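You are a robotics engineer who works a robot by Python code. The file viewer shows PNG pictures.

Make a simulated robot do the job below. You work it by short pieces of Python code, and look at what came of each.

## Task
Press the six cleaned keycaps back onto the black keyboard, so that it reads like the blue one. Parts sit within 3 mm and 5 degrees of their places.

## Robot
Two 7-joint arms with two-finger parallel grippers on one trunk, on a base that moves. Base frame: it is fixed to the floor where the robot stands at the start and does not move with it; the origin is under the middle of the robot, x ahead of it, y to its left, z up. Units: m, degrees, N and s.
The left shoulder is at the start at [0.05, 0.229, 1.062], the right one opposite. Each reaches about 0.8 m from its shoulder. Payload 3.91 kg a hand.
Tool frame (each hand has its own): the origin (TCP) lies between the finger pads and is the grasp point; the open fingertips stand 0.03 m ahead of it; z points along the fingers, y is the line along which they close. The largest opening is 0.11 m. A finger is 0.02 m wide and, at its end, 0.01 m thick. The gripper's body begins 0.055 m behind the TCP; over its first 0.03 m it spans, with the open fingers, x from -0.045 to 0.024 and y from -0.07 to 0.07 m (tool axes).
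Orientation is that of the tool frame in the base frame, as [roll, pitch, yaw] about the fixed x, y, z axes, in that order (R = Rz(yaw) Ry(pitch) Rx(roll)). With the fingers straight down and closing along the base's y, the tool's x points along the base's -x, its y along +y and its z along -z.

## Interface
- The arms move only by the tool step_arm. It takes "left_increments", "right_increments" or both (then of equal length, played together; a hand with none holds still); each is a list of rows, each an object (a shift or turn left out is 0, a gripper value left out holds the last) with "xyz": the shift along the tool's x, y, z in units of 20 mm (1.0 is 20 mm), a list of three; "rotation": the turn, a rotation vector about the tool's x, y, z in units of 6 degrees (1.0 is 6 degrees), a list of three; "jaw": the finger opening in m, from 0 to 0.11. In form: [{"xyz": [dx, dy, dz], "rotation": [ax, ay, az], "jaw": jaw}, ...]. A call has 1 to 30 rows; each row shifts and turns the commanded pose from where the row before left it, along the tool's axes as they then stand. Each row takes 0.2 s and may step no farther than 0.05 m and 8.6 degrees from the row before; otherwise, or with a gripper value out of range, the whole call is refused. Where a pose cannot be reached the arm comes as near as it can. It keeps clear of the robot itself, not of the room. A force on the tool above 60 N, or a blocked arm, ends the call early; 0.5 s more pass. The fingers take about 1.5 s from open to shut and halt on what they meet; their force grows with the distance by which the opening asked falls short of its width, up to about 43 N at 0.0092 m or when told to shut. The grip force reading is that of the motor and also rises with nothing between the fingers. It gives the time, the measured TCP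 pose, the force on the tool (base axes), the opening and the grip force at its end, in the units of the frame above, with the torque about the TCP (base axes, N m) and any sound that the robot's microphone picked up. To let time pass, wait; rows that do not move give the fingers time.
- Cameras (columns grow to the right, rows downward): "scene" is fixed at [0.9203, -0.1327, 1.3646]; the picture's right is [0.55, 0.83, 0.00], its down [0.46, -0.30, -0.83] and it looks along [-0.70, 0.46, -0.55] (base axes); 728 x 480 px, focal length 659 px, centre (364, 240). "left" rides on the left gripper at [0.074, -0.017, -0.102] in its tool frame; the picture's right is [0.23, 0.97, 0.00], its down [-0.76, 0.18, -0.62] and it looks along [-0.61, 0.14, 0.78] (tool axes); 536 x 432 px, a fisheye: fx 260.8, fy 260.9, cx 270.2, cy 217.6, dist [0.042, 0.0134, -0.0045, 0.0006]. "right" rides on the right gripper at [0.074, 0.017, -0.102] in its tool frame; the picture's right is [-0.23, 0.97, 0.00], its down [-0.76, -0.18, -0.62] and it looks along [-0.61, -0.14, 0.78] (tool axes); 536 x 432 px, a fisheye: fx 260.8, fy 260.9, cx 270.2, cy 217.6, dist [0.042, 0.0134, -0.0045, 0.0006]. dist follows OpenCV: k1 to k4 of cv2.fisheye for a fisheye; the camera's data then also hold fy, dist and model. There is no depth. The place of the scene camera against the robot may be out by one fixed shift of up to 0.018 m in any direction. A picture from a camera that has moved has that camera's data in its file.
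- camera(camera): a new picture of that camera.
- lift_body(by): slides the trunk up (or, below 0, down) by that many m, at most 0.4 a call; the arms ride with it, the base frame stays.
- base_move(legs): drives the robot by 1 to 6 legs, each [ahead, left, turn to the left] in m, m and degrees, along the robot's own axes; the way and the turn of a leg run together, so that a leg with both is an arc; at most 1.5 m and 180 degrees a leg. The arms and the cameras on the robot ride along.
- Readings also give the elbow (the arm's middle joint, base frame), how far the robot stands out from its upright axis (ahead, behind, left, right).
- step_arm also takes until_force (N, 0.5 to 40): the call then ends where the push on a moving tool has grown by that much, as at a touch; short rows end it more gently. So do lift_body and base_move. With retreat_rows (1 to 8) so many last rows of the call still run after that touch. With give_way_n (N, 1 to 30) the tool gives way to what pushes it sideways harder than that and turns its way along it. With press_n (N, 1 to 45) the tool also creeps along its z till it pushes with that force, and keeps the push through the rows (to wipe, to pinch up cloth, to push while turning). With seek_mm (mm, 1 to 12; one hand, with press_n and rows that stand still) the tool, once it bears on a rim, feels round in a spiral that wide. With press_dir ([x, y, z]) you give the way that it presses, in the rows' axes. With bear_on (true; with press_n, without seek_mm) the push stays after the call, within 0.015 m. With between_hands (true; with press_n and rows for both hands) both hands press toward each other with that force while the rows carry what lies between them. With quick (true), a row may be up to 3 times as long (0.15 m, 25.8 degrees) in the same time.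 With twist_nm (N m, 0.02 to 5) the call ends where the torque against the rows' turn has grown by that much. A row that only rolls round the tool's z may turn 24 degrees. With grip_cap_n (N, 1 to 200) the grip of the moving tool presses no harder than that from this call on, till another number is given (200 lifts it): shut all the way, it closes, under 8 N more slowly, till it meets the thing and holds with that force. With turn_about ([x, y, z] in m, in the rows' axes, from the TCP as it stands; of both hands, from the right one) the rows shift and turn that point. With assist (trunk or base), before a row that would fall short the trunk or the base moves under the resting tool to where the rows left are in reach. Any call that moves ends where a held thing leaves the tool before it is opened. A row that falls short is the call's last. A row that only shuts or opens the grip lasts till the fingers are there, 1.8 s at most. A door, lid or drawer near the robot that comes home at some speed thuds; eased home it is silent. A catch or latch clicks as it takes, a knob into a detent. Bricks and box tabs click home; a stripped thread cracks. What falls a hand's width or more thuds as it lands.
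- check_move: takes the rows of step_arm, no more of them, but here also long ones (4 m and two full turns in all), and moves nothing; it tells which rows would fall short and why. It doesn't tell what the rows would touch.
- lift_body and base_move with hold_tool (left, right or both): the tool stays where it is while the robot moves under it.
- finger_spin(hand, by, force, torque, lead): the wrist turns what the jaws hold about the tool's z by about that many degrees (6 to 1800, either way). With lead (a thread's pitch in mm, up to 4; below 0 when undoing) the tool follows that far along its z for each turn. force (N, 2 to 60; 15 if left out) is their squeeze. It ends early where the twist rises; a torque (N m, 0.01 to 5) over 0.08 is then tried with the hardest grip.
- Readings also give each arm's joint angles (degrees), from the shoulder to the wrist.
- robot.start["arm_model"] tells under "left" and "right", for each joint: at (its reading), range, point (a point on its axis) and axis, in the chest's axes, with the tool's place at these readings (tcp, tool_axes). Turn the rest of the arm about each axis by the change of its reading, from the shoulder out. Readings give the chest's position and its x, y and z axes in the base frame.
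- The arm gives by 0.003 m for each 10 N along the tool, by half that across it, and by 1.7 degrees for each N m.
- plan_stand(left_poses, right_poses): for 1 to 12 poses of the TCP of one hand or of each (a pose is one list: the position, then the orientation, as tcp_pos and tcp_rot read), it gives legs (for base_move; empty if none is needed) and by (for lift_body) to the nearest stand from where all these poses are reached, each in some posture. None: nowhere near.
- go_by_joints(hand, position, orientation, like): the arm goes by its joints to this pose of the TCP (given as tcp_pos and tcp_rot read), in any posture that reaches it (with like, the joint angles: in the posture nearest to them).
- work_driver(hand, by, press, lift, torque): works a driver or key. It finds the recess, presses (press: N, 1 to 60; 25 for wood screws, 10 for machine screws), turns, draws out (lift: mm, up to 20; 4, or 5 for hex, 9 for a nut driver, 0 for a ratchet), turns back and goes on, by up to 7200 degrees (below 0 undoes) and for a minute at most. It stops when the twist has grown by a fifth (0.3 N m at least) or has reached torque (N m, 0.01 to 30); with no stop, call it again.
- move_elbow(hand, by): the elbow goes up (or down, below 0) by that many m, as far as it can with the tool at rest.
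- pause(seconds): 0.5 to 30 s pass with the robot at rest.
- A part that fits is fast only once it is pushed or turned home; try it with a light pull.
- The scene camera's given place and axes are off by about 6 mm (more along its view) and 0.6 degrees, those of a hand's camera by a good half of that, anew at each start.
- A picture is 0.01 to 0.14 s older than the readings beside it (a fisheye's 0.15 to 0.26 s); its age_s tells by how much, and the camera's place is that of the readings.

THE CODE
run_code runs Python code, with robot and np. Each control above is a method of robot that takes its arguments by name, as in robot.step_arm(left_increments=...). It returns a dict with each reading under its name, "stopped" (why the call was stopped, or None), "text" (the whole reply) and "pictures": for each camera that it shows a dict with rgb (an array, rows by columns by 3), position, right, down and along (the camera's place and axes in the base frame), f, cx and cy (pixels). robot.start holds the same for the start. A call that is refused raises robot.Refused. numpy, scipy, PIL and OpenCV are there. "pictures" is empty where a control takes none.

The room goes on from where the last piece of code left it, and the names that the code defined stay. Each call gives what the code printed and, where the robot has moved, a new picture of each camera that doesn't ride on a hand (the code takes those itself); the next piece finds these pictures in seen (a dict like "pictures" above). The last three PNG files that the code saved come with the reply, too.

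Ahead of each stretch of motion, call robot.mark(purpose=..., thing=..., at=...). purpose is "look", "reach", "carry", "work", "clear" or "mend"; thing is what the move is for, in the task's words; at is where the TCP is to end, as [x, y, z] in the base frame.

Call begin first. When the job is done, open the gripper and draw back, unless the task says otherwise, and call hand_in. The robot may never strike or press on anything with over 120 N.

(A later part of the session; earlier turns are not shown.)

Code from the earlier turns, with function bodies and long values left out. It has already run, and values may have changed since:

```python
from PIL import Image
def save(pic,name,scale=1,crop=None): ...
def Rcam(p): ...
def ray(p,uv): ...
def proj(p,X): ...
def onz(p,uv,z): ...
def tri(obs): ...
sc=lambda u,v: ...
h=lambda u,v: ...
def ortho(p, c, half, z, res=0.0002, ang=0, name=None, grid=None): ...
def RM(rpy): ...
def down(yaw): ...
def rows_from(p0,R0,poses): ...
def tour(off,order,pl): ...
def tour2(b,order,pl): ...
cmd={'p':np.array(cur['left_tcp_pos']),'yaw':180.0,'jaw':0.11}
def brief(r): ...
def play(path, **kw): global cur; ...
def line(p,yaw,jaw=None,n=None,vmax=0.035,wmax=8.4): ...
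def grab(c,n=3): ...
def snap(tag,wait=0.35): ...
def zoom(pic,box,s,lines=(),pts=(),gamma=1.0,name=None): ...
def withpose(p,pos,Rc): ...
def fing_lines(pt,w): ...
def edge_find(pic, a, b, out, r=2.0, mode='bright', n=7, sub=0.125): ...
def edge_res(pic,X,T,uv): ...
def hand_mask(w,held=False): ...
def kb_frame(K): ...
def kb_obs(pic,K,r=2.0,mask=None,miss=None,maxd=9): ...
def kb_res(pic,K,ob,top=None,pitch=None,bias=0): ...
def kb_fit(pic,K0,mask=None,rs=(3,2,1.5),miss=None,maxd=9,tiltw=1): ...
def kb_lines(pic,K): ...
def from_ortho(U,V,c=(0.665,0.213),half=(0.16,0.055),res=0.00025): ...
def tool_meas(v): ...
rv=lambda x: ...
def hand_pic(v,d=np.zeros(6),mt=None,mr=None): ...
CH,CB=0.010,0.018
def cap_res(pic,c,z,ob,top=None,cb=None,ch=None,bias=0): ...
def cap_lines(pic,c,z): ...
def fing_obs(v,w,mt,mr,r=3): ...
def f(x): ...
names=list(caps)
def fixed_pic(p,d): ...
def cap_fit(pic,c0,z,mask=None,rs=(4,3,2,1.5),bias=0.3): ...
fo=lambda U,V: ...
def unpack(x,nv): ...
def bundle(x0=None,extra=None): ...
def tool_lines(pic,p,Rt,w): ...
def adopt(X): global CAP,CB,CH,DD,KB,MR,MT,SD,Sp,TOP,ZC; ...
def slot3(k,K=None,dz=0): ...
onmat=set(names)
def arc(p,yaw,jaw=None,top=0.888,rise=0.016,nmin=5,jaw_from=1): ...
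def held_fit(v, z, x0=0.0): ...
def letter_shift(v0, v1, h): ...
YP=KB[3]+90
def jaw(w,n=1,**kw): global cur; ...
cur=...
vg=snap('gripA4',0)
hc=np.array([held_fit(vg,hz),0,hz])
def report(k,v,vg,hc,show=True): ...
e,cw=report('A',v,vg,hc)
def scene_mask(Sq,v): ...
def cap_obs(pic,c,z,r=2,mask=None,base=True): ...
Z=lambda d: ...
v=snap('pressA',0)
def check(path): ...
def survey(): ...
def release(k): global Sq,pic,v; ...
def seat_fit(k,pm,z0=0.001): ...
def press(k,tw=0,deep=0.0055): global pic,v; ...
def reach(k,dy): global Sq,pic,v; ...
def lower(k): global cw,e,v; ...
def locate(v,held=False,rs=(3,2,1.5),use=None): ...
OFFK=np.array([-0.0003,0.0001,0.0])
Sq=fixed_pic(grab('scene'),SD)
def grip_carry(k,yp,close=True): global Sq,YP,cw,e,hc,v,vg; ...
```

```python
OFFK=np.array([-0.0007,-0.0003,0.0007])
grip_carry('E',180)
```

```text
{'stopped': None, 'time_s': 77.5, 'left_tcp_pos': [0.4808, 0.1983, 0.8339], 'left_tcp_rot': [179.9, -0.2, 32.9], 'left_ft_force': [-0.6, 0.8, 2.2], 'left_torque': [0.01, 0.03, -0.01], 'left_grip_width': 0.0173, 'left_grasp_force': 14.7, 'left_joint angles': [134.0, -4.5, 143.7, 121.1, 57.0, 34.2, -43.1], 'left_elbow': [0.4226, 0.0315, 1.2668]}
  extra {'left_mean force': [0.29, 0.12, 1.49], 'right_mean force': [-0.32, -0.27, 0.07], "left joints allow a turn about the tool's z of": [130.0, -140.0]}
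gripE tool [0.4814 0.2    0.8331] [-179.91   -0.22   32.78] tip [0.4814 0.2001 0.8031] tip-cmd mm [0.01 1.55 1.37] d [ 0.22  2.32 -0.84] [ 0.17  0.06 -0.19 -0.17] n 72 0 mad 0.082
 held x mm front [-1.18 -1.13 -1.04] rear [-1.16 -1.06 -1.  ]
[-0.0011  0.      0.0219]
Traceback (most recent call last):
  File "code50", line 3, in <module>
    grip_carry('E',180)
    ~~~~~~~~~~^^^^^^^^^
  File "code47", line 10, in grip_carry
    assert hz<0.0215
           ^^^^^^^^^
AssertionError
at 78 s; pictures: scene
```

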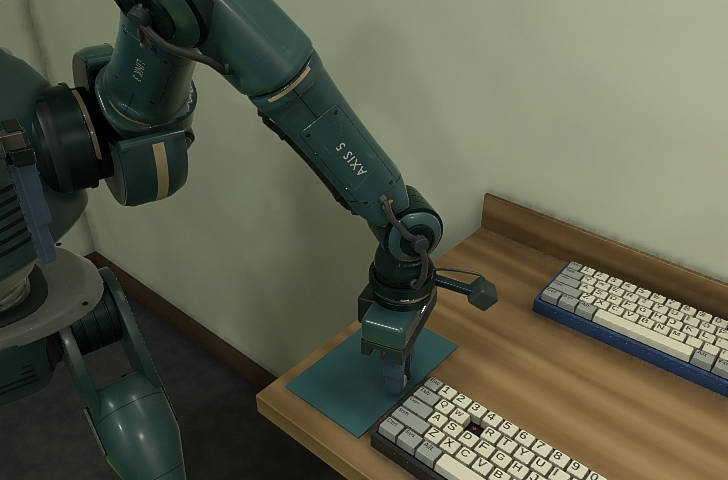

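```python
q=cmd['p']-[0,0,0.002]
play([(q,cmd['yaw'],None)]*3)
grip_carry('E',180,False)
```

```text
{'stopped': None, 'time_s': 78.2, 'left_tcp_pos': [0.4808, 0.1982, 0.8339], 'left_tcp_rot': [179.7, -0.2, 33.1], 'left_ft_force': [0.5, 1.9, 7.7], 'left_torque': [-0.03, 0.0, 0.02], 'left_grip_width': 0.0173, 'left_grasp_force': 15.2, 'left_joint angles': [133.2, -5.3, 143.0, 121.2, 58.9, 35.0, -44.5], 'left_elbow': [0.4267, 0.0256, 1.2641]}
  extra {'left_mean force': [0.78, 1.28, 7.07], 'right_mean force': [-0.17, 0.0, -0.11], "left joints allow a turn about the tool's z of": [130.0, -140.0]}
  cmd {'p': array([0.4814, 0.1986, 0.8297]), 'yaw': np.float64(33.12505632640277), 'jaw': 0.014}
gripE tool [0.4813 0.2    0.833 ] [-179.97   -0.34   32.8 ] tip [0.4815 0.2001 0.803 ] tip-cmd mm [0.03 1.52 3.33] d [-0.72  2.34 -1.35] [ 0.25  0.11 -0.28 -0.17] n 72 0 mad 0.07
 held x mm front [-1.12 -1.09 -1.02] rear [-1.13 -1.03 -0.97]
[-0.0011  0.      0.0218]
Traceback (most recent call last):
  File "code51", line 4, in <module>
    grip_carry('E',180,False)
    ~~~~~~~~~~^^^^^^^^^^^^^^^
  File "code47", line 10, in grip_carry
    assert hz<0.0215
           ^^^^^^^^^
AssertionError
at 78 s; pictures: scene
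```

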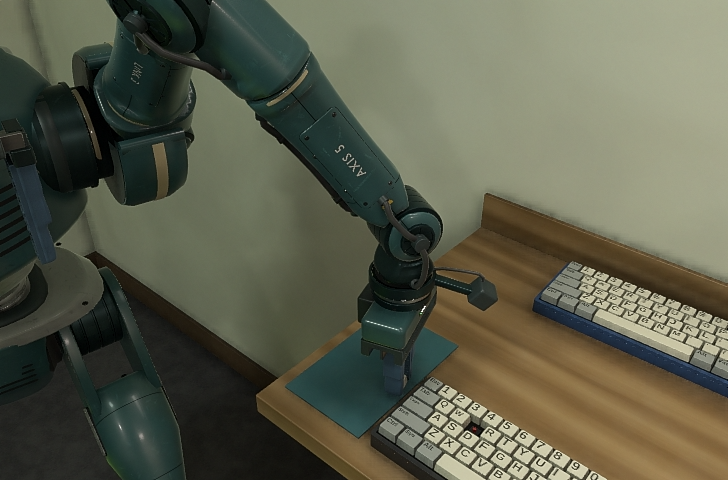

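```python
k='E';YP=KB[3]+180
tgt=slot3(k,dz=CH+0.005)-down(YP)@hc-OFFK
robot.mark(purpose='carry',thing='keycap E',at=[float(tgt[0]),float(tgt[1]),0.861])
path=[(cmd['p']+[0,0,0.006],cmd['yaw'],None)]+arc(tgt,YP+0.3,top=0.884,rise=0.022);path+=[path[-1]]*2
check(path);play(path)
v=snap('hov'+k,0)
if not cur['stopped']:
    e,cw=report(k,v,vg,hc);Sq=survey()
    zoom(Sq,(430,375,530,455),10,cap_lines(Sq,[*cw[:2],v['yaw']],cw[2]),gamma=.6,name='b.png');
```

```text
{'stopped': None, 'time_s': 83.1, 'left_tcp_pos': [0.5947, 0.2152, 0.8671], 'left_tcp_rot': [-179.9, 0.1, -163.9], 'left_ft_force': [0.3, -1.1, -1.1], 'left_torque': [0.01, -0.01, -0.01], 'left_grip_width': 0.0173, 'left_grasp_force': 15.0, 'left_joint angles': [110.2, -18.7, 117.1, 94.8, 71.6, 69.2, 128.1], 'left_elbow': [0.4695, -0.0388, 1.1571]}
  extra {'left_mean force': [-0.17, 0.06, 0.09], 'right_mean force': [0.53, 0.23, 0.01], "left joints allow a turn about the tool's z of": [320.0, -40.0]}
  cmd {'p': array([0.5934, 0.2155, 0.8656]), 'yaw': np.float64(195.89586595929046), 'jaw': 0.014}
hovE tool [0.593  0.2165 0.8663] [-179.94   -0.04 -164.35] tip [0.593  0.2164 0.8363] tip-cmd mm [-0.46  0.95  0.67] d [-1.55  1.31 -0.36] [-0.03  0.14 -0.5  -0.13] n 70 0 mad 0.1
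 held x mm front [-0.86 -0.88 -0.82] rear [-0.42]
 letter shift mm 0.1 0.0 0.96
 cap base - slot mm [0.03 1.19 4.97] yaw -359.94
  scene kb [ 0.05 -0.06  0.07 -0.01] {'n': 119, 'mad': 0.063, 'bias': np.float64(0.01)}
at 83 s; pictures: scene, a.png, b.png
```

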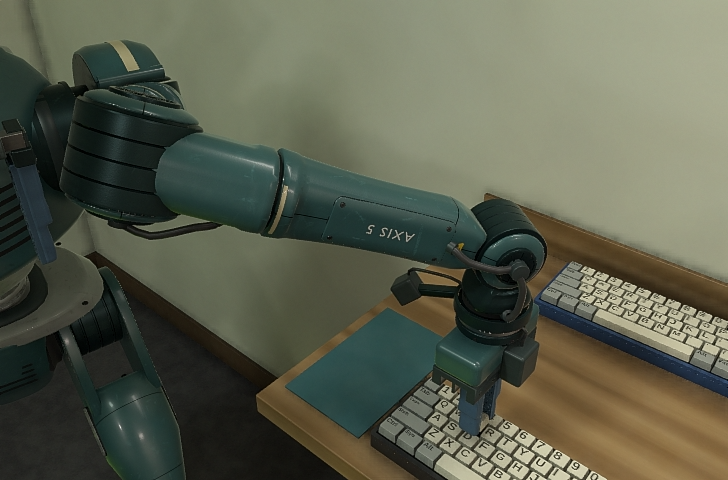

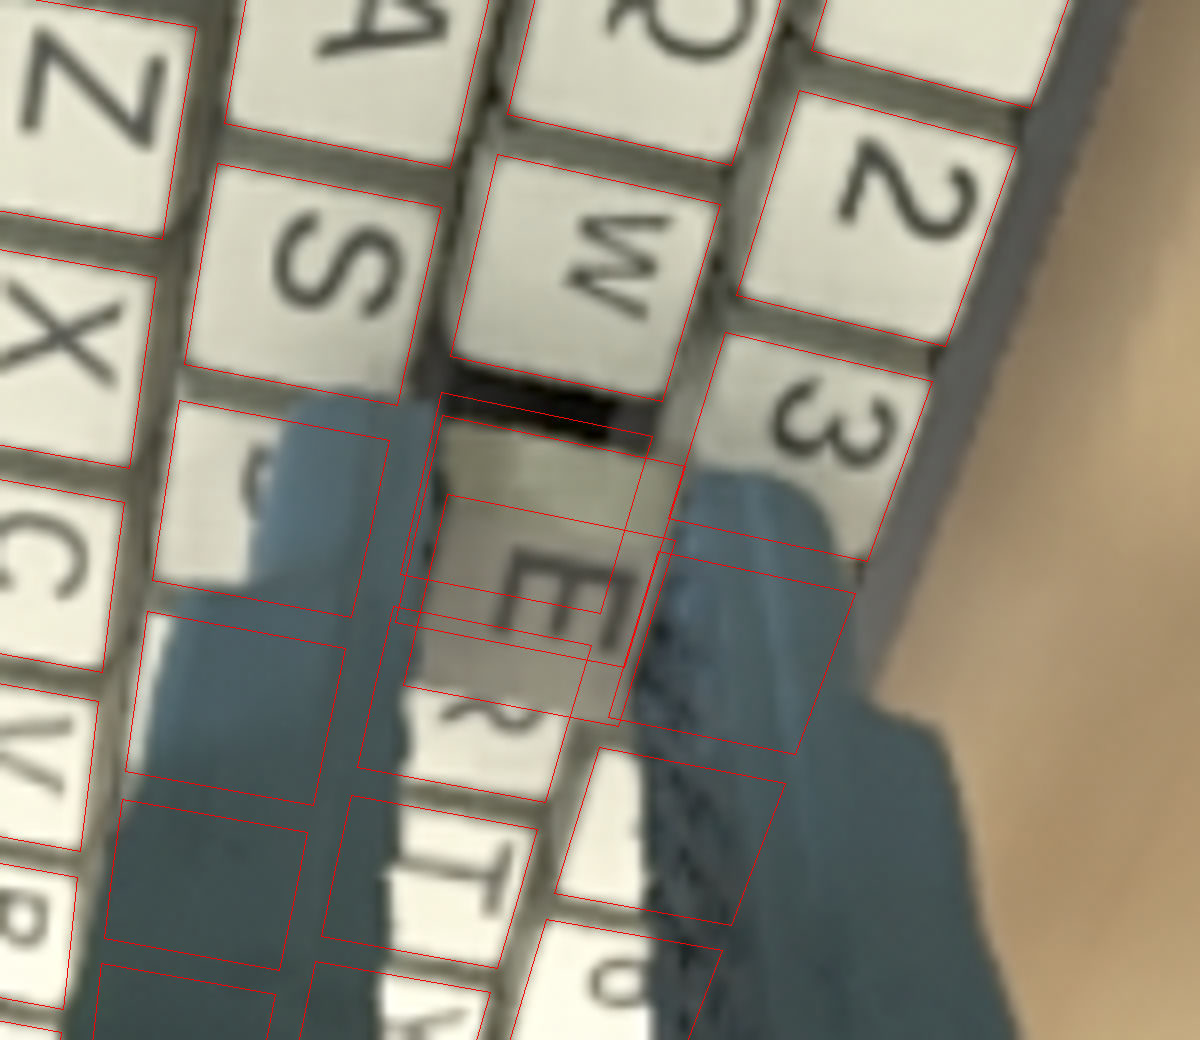

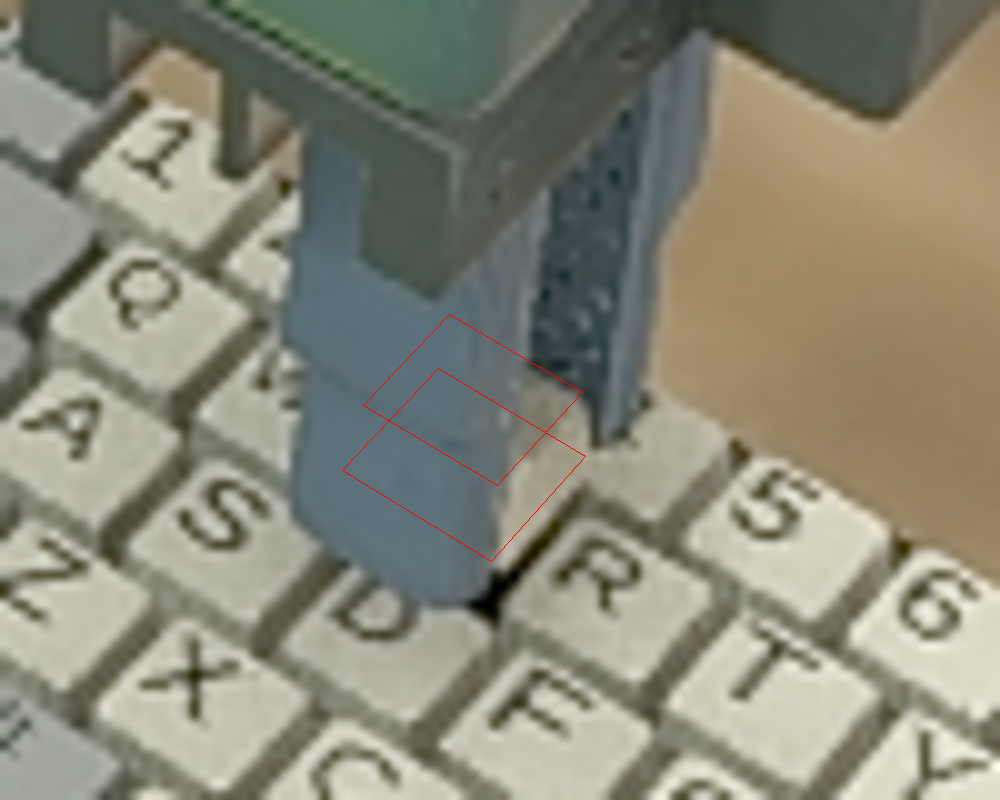

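```python
e[0]+=0.0003
if lower('E'): x=release('E')
```

```text
{'stopped': None, 'time_s': 83.8, 'left_tcp_pos': [0.5945, 0.2146, 0.8627], 'left_tcp_rot': [180.0, 0.1, -164.1], 'left_ft_force': [-1.0, 1.1, 0.1], 'left_torque': [-0.01, 0.0, 0.02], 'left_grip_width': 0.0173, 'left_grasp_force': 14.6, 'left_joint angles': [109.7, -18.8, 117.5, 95.2, 72.1, 68.5, 127.7], 'left_elbow': [0.4721, -0.0392, 1.1545]}
  extra {'left_mean force': [0.12, 0.21, 0.03], 'right_mean force': [0.08, 0.3, -0.04], "left joints allow a turn about the tool's z of": [320.0, -40.0]}
  cmd {'p': array([0.5931, 0.2143, 0.8604]), 'yaw': np.float64(195.8568828622603), 'jaw': 0.014}
lowE tool [0.5931 0.2154 0.8608] [-179.97   -0.02 -164.16] tip [0.5931 0.2154 0.8308] tip-cmd mm [-0.03  1.07  0.37] d [-0.78  1.49 -1.12] [-0.08  0.07 -0.07 -0.14] n 65 0 mad 0.12
 held x mm front [-0.87 -0.89 -0.8 ] rear [-1.92 -1.93 -1.73]
 letter shift mm 0.1 0.0 0.96
 cap base - slot mm [ 0.59  0.26 -0.51] yaw -359.76
at 84 s; pictures: scene, a.png
```

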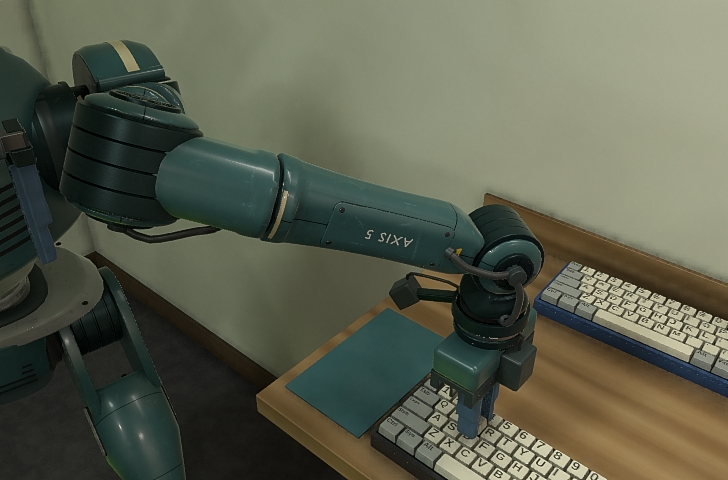

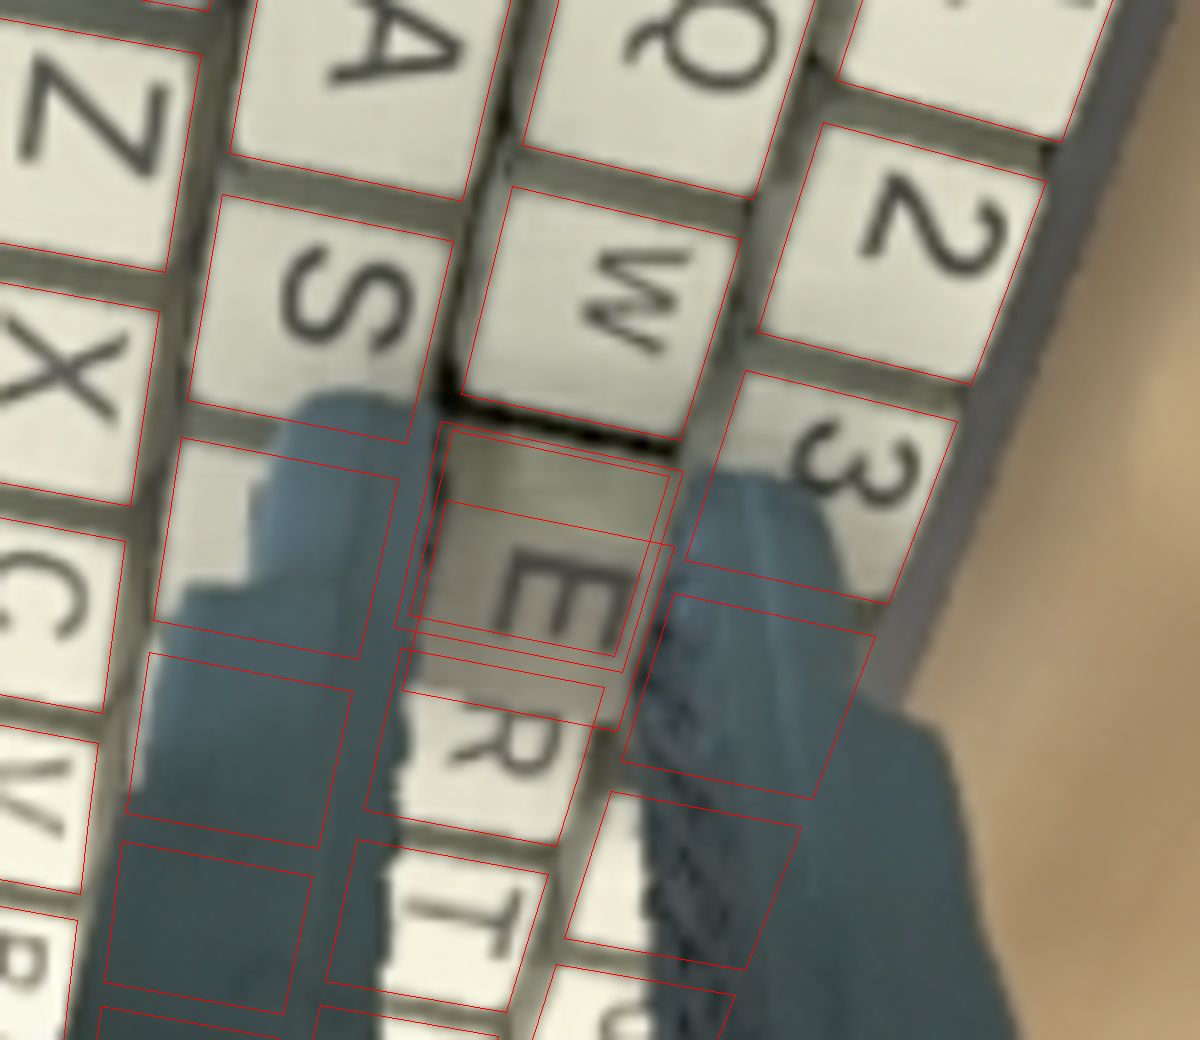

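```python
x=release('E')
d=x[[0,1,3]]-slot3('E')
if np.abs(d[:2]).max()<0.001 and d[2]<0.0025 and abs(x[2]-KB[3])<5:
    tw=x[2]-KB[3];print(press('E',tw if abs(tw)>2.5 else 0,deep=0.0053))
```

```text
{'stopped': None, 'time_s': 84.6, 'left_tcp_pos': [0.5945, 0.2145, 0.8627], 'left_tcp_rot': [180.0, 0.0, -164.1], 'left_ft_force': [-0.4, -0.1, -0.4], 'left_torque': [0.03, 0.03, 0.04], 'left_grip_width': 0.0222, 'left_grasp_force': 0.1, 'left_joint angles': [109.7, -18.9, 117.5, 95.2, 72.1, 68.6, 127.7], 'left_elbow': [0.4721, -0.0392, 1.1545]}
  extra {'left_mean force': [0.02, 0.19, -0.29], 'right_mean force': [-0.06, -0.12, 0.41], "left joints allow a turn about the tool's z of": [320.0, -40.0]}
relE tool [0.5928 0.215  0.8607] [-179.95   -0.03 -164.2 ] tip [0.5928 0.215  0.8307] tip-cmd mm [-0.27  0.69  0.3 ] d [-1.    1.29 -1.17] [-0.08  0.02 -0.1  -0.13] n 62 0 mad 0.086
 seat E dx,dy,dz mm [0.27 0.09 0.84] yaw 0.2 [8, 1]
{'stopped': None, 'time_s': 86.5, 'left_tcp_pos': [0.5946, 0.2141, 0.8621], 'left_tcp_rot': [180.0, 0.1, -164.2], 'left_ft_force': [-1.9, -3.0, 10.2], 'left_torque': [-0.07, 0.08, 0.02], 'left_grip_width': 0.0002, 'left_grasp_force': 29.8, 'left_joint angles': [109.3, -18.7, 117.3, 94.7, 72.2, 68.7, 127.8], 'left_elbow': [0.4713, -0.0379, 1.1556]}
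  extra {'left_mean force': [-2.34, -2.38, 10.38], 'right_mean force': [0.07, -0.26, 0.11], "left joints allow a turn about the tool's z of": [310.0, -40.0], 'heard': 'snap'}
  cmd {'p': array([0.594 , 0.2148, 0.8542]), 'yaw': np.float64(195.8568828622603), 'jaw': 0.0}
pressE tool [0.5935 0.2151 0.8606] [-179.95    0.03 -164.22] tip [0.5935 0.2151 0.8306] tip-cmd mm [-0.48  0.32  6.43] d [-0.81  1.48 -0.96] [-0.08 -0.01 -0.11 -0.11] n 74 0 mad 0.095
True
at 87 s; pictures: scene, b.png, a.png
```

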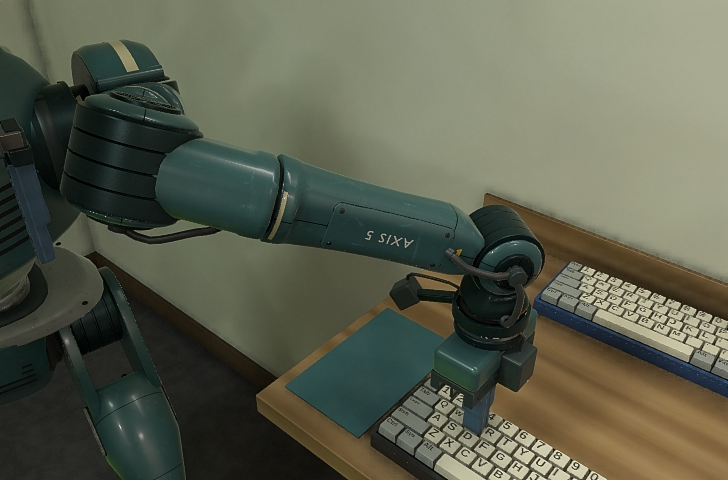

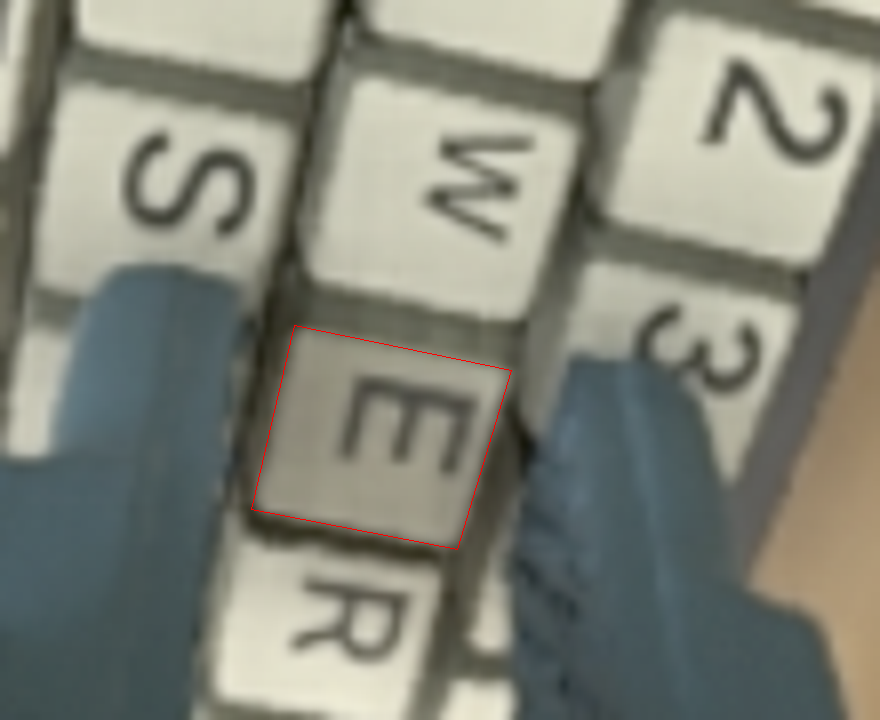

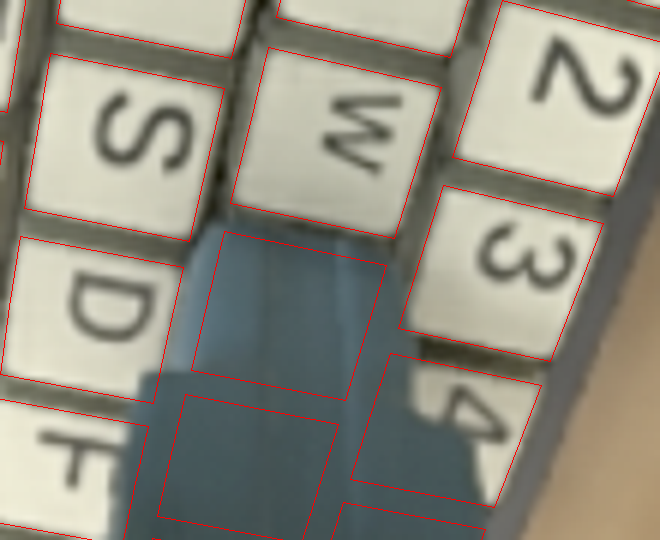

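```python
p0=cmd['p'].copy();y=cmd['yaw'];end=np.r_[p0[:2],0.99]
robot.mark(purpose='clear',thing='black keyboard',at=[float(a) for a in end])
zs=[(0.875,None),(0.905,0.11),(0.94,None),(0.97,None),(0.985,None),(0.99,None),(0.99,None),(0.99,None)]
path=[(np.r_[p0[:2],z],y,j) for z,j in zs];check(path);play(path)
v=snap('end',0.4);pic=locate(v);Sq=survey()
for k in names: seat_fit(k,[(pic,None),(Sq,None)],0)
a=ortho(pic,(0.665,0.2155),(0.16,0.06),KB[2],res=0.00025,ang=KB[3]);b=ortho(Sq,(0.575,0.475),(0.16,0.06),KB[2],res=0.00025,ang=17)
Image.fromarray(np.vstack([a,b])).save('a.png');zoom(Sq,(365,370,615,480),5,name='b.png');save(v,'c.png',2)
```

```text
{'stopped': None, 'time_s': 88.2, 'left_tcp_pos': [0.5946, 0.2159, 0.9914], 'left_tcp_rot': [179.9, 0.2, -164.1], 'left_ft_force': [0.7, -0.2, -0.5], 'left_torque': [-0.01, 0.0, 0.02], 'left_grip_width': 0.1097, 'left_grasp_force': 0.1, 'left_joint angles': [120.9, -19.9, 109.6, 90.7, 61.0, 82.4, 132.2], 'left_elbow': [0.4442, -0.0441, 1.209]}
  extra {'left_mean force': [0.27, 0.14, -0.12], 'right_mean force': [0.07, -0.39, 0.52], "left joints allow a turn about the tool's z of": [330.0, -40.0]}
  cmd {'p': array([0.594 , 0.2148, 0.99  ]), 'yaw': np.float64(195.8568828622603), 'jaw': 0.11}
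end tool [0.5936 0.2167 0.9899] [ 179.93    0.22 -164.18] tip [0.5937 0.2167 0.9599] tip-cmd mm [-0.33  1.96 -0.1 ] d [-1.15  1.11 -1.2 ] [-0.03  0.01 -0.1   0.04] n 229 0 mad 0.094
  scene kb [ 0.04 -0.03  0.06 -0.01] {'n': 133, 'mad': 0.055, 'bias': np.float64(0.01)}
 seat R dx,dy,dz mm [ 0.02 -0.04  0.03] yaw 1.5 [8, 8]
 seat A dx,dy,dz mm [ 0.1  -0.11  0.2 ] yaw 0.1 [8, 8]
 seat G dx,dy,dz mm [ 0.03 -0.07  0.03] yaw -1.3 [8, 8]
 seat U dx,dy,dz mm [-0.01 -0.02 -0.02] yaw -0.6 [8, 8]
 seat K dx,dy,dz mm [-0.03 -0.09 -0.05] yaw -0.0 [8, 0]
 seat E dx,dy,dz mm [-0.02 -0.   -0.03] yaw 0.8 [8, 8]
at 88 s; pictures: scene, a.png, b.png, c.png
```

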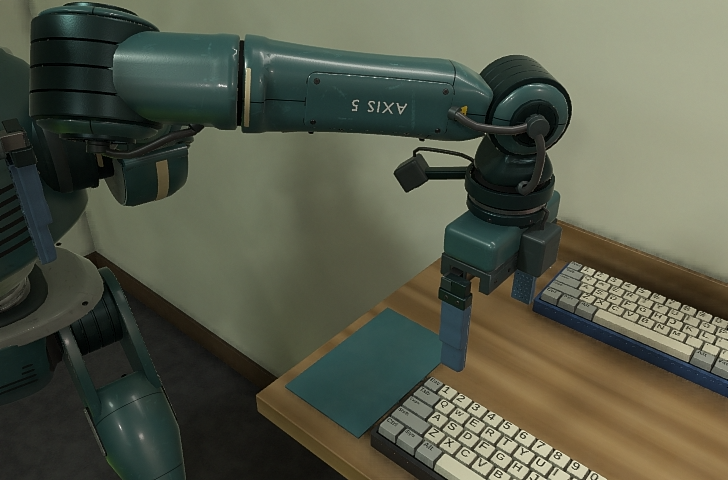

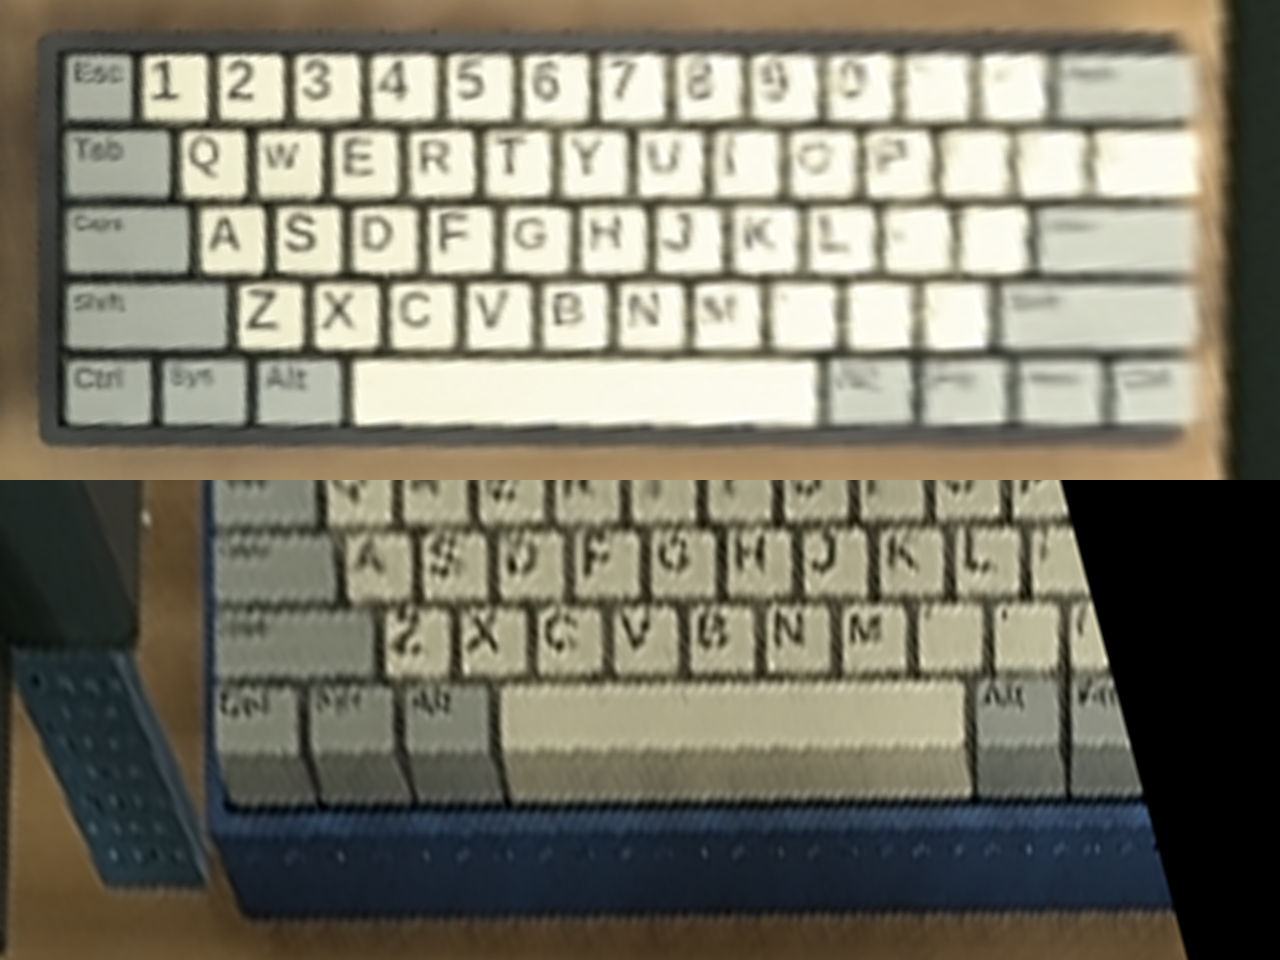

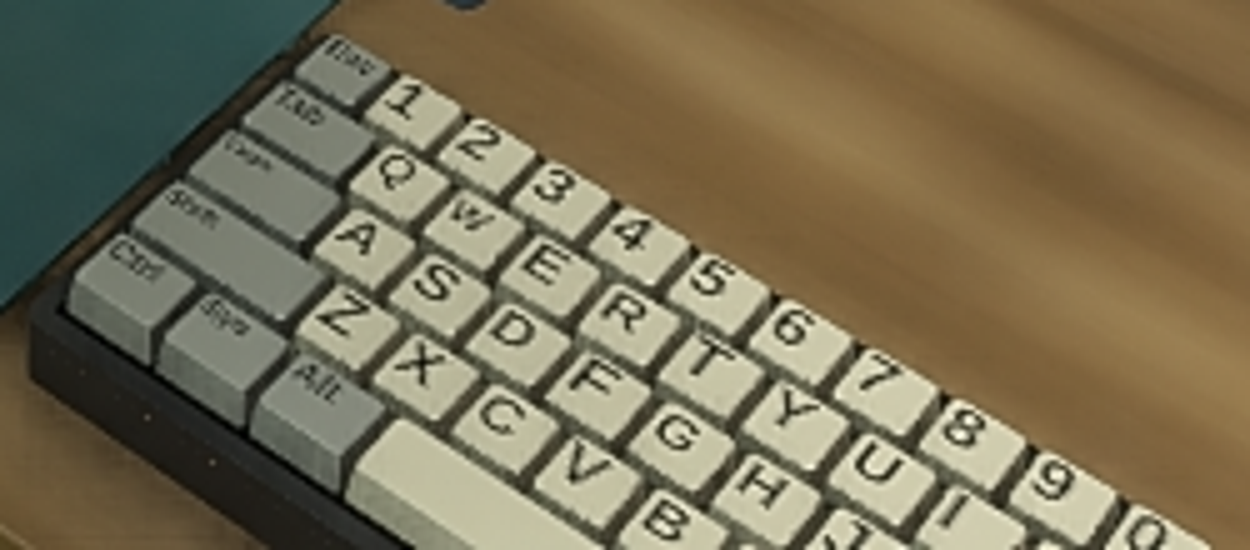

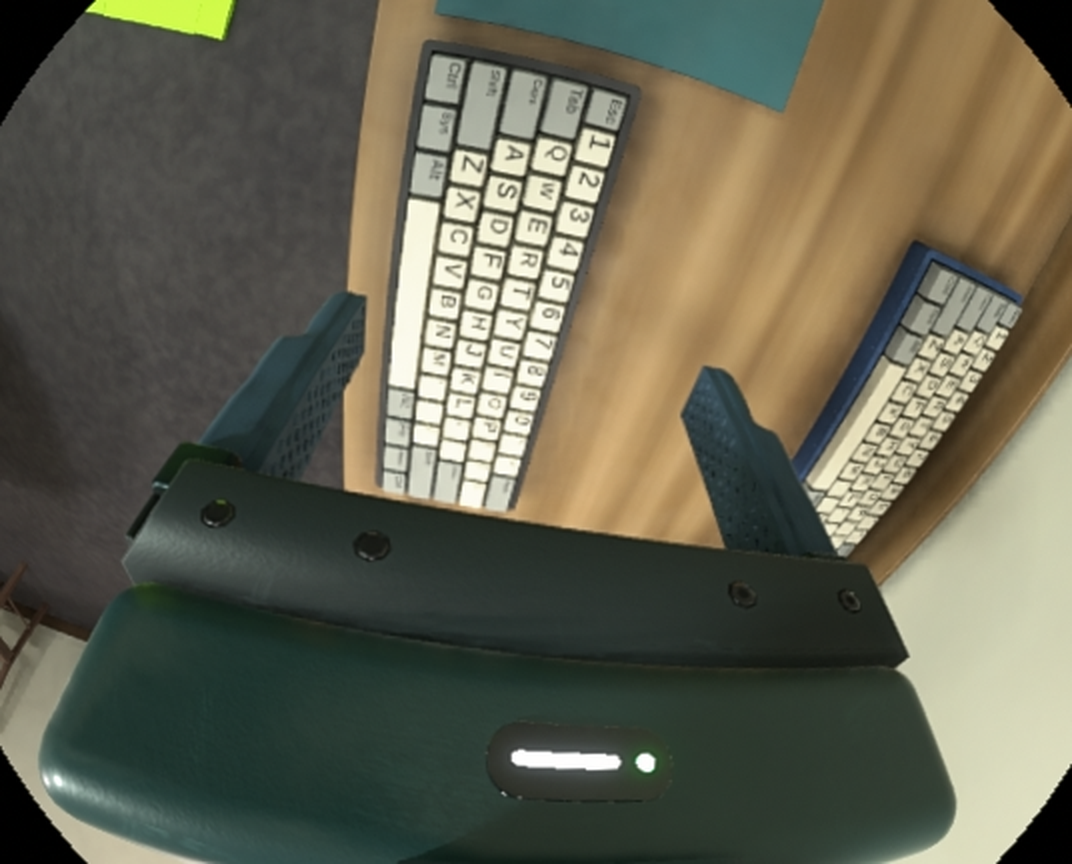

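Request:
hand_in()

```text
Handed in.
```

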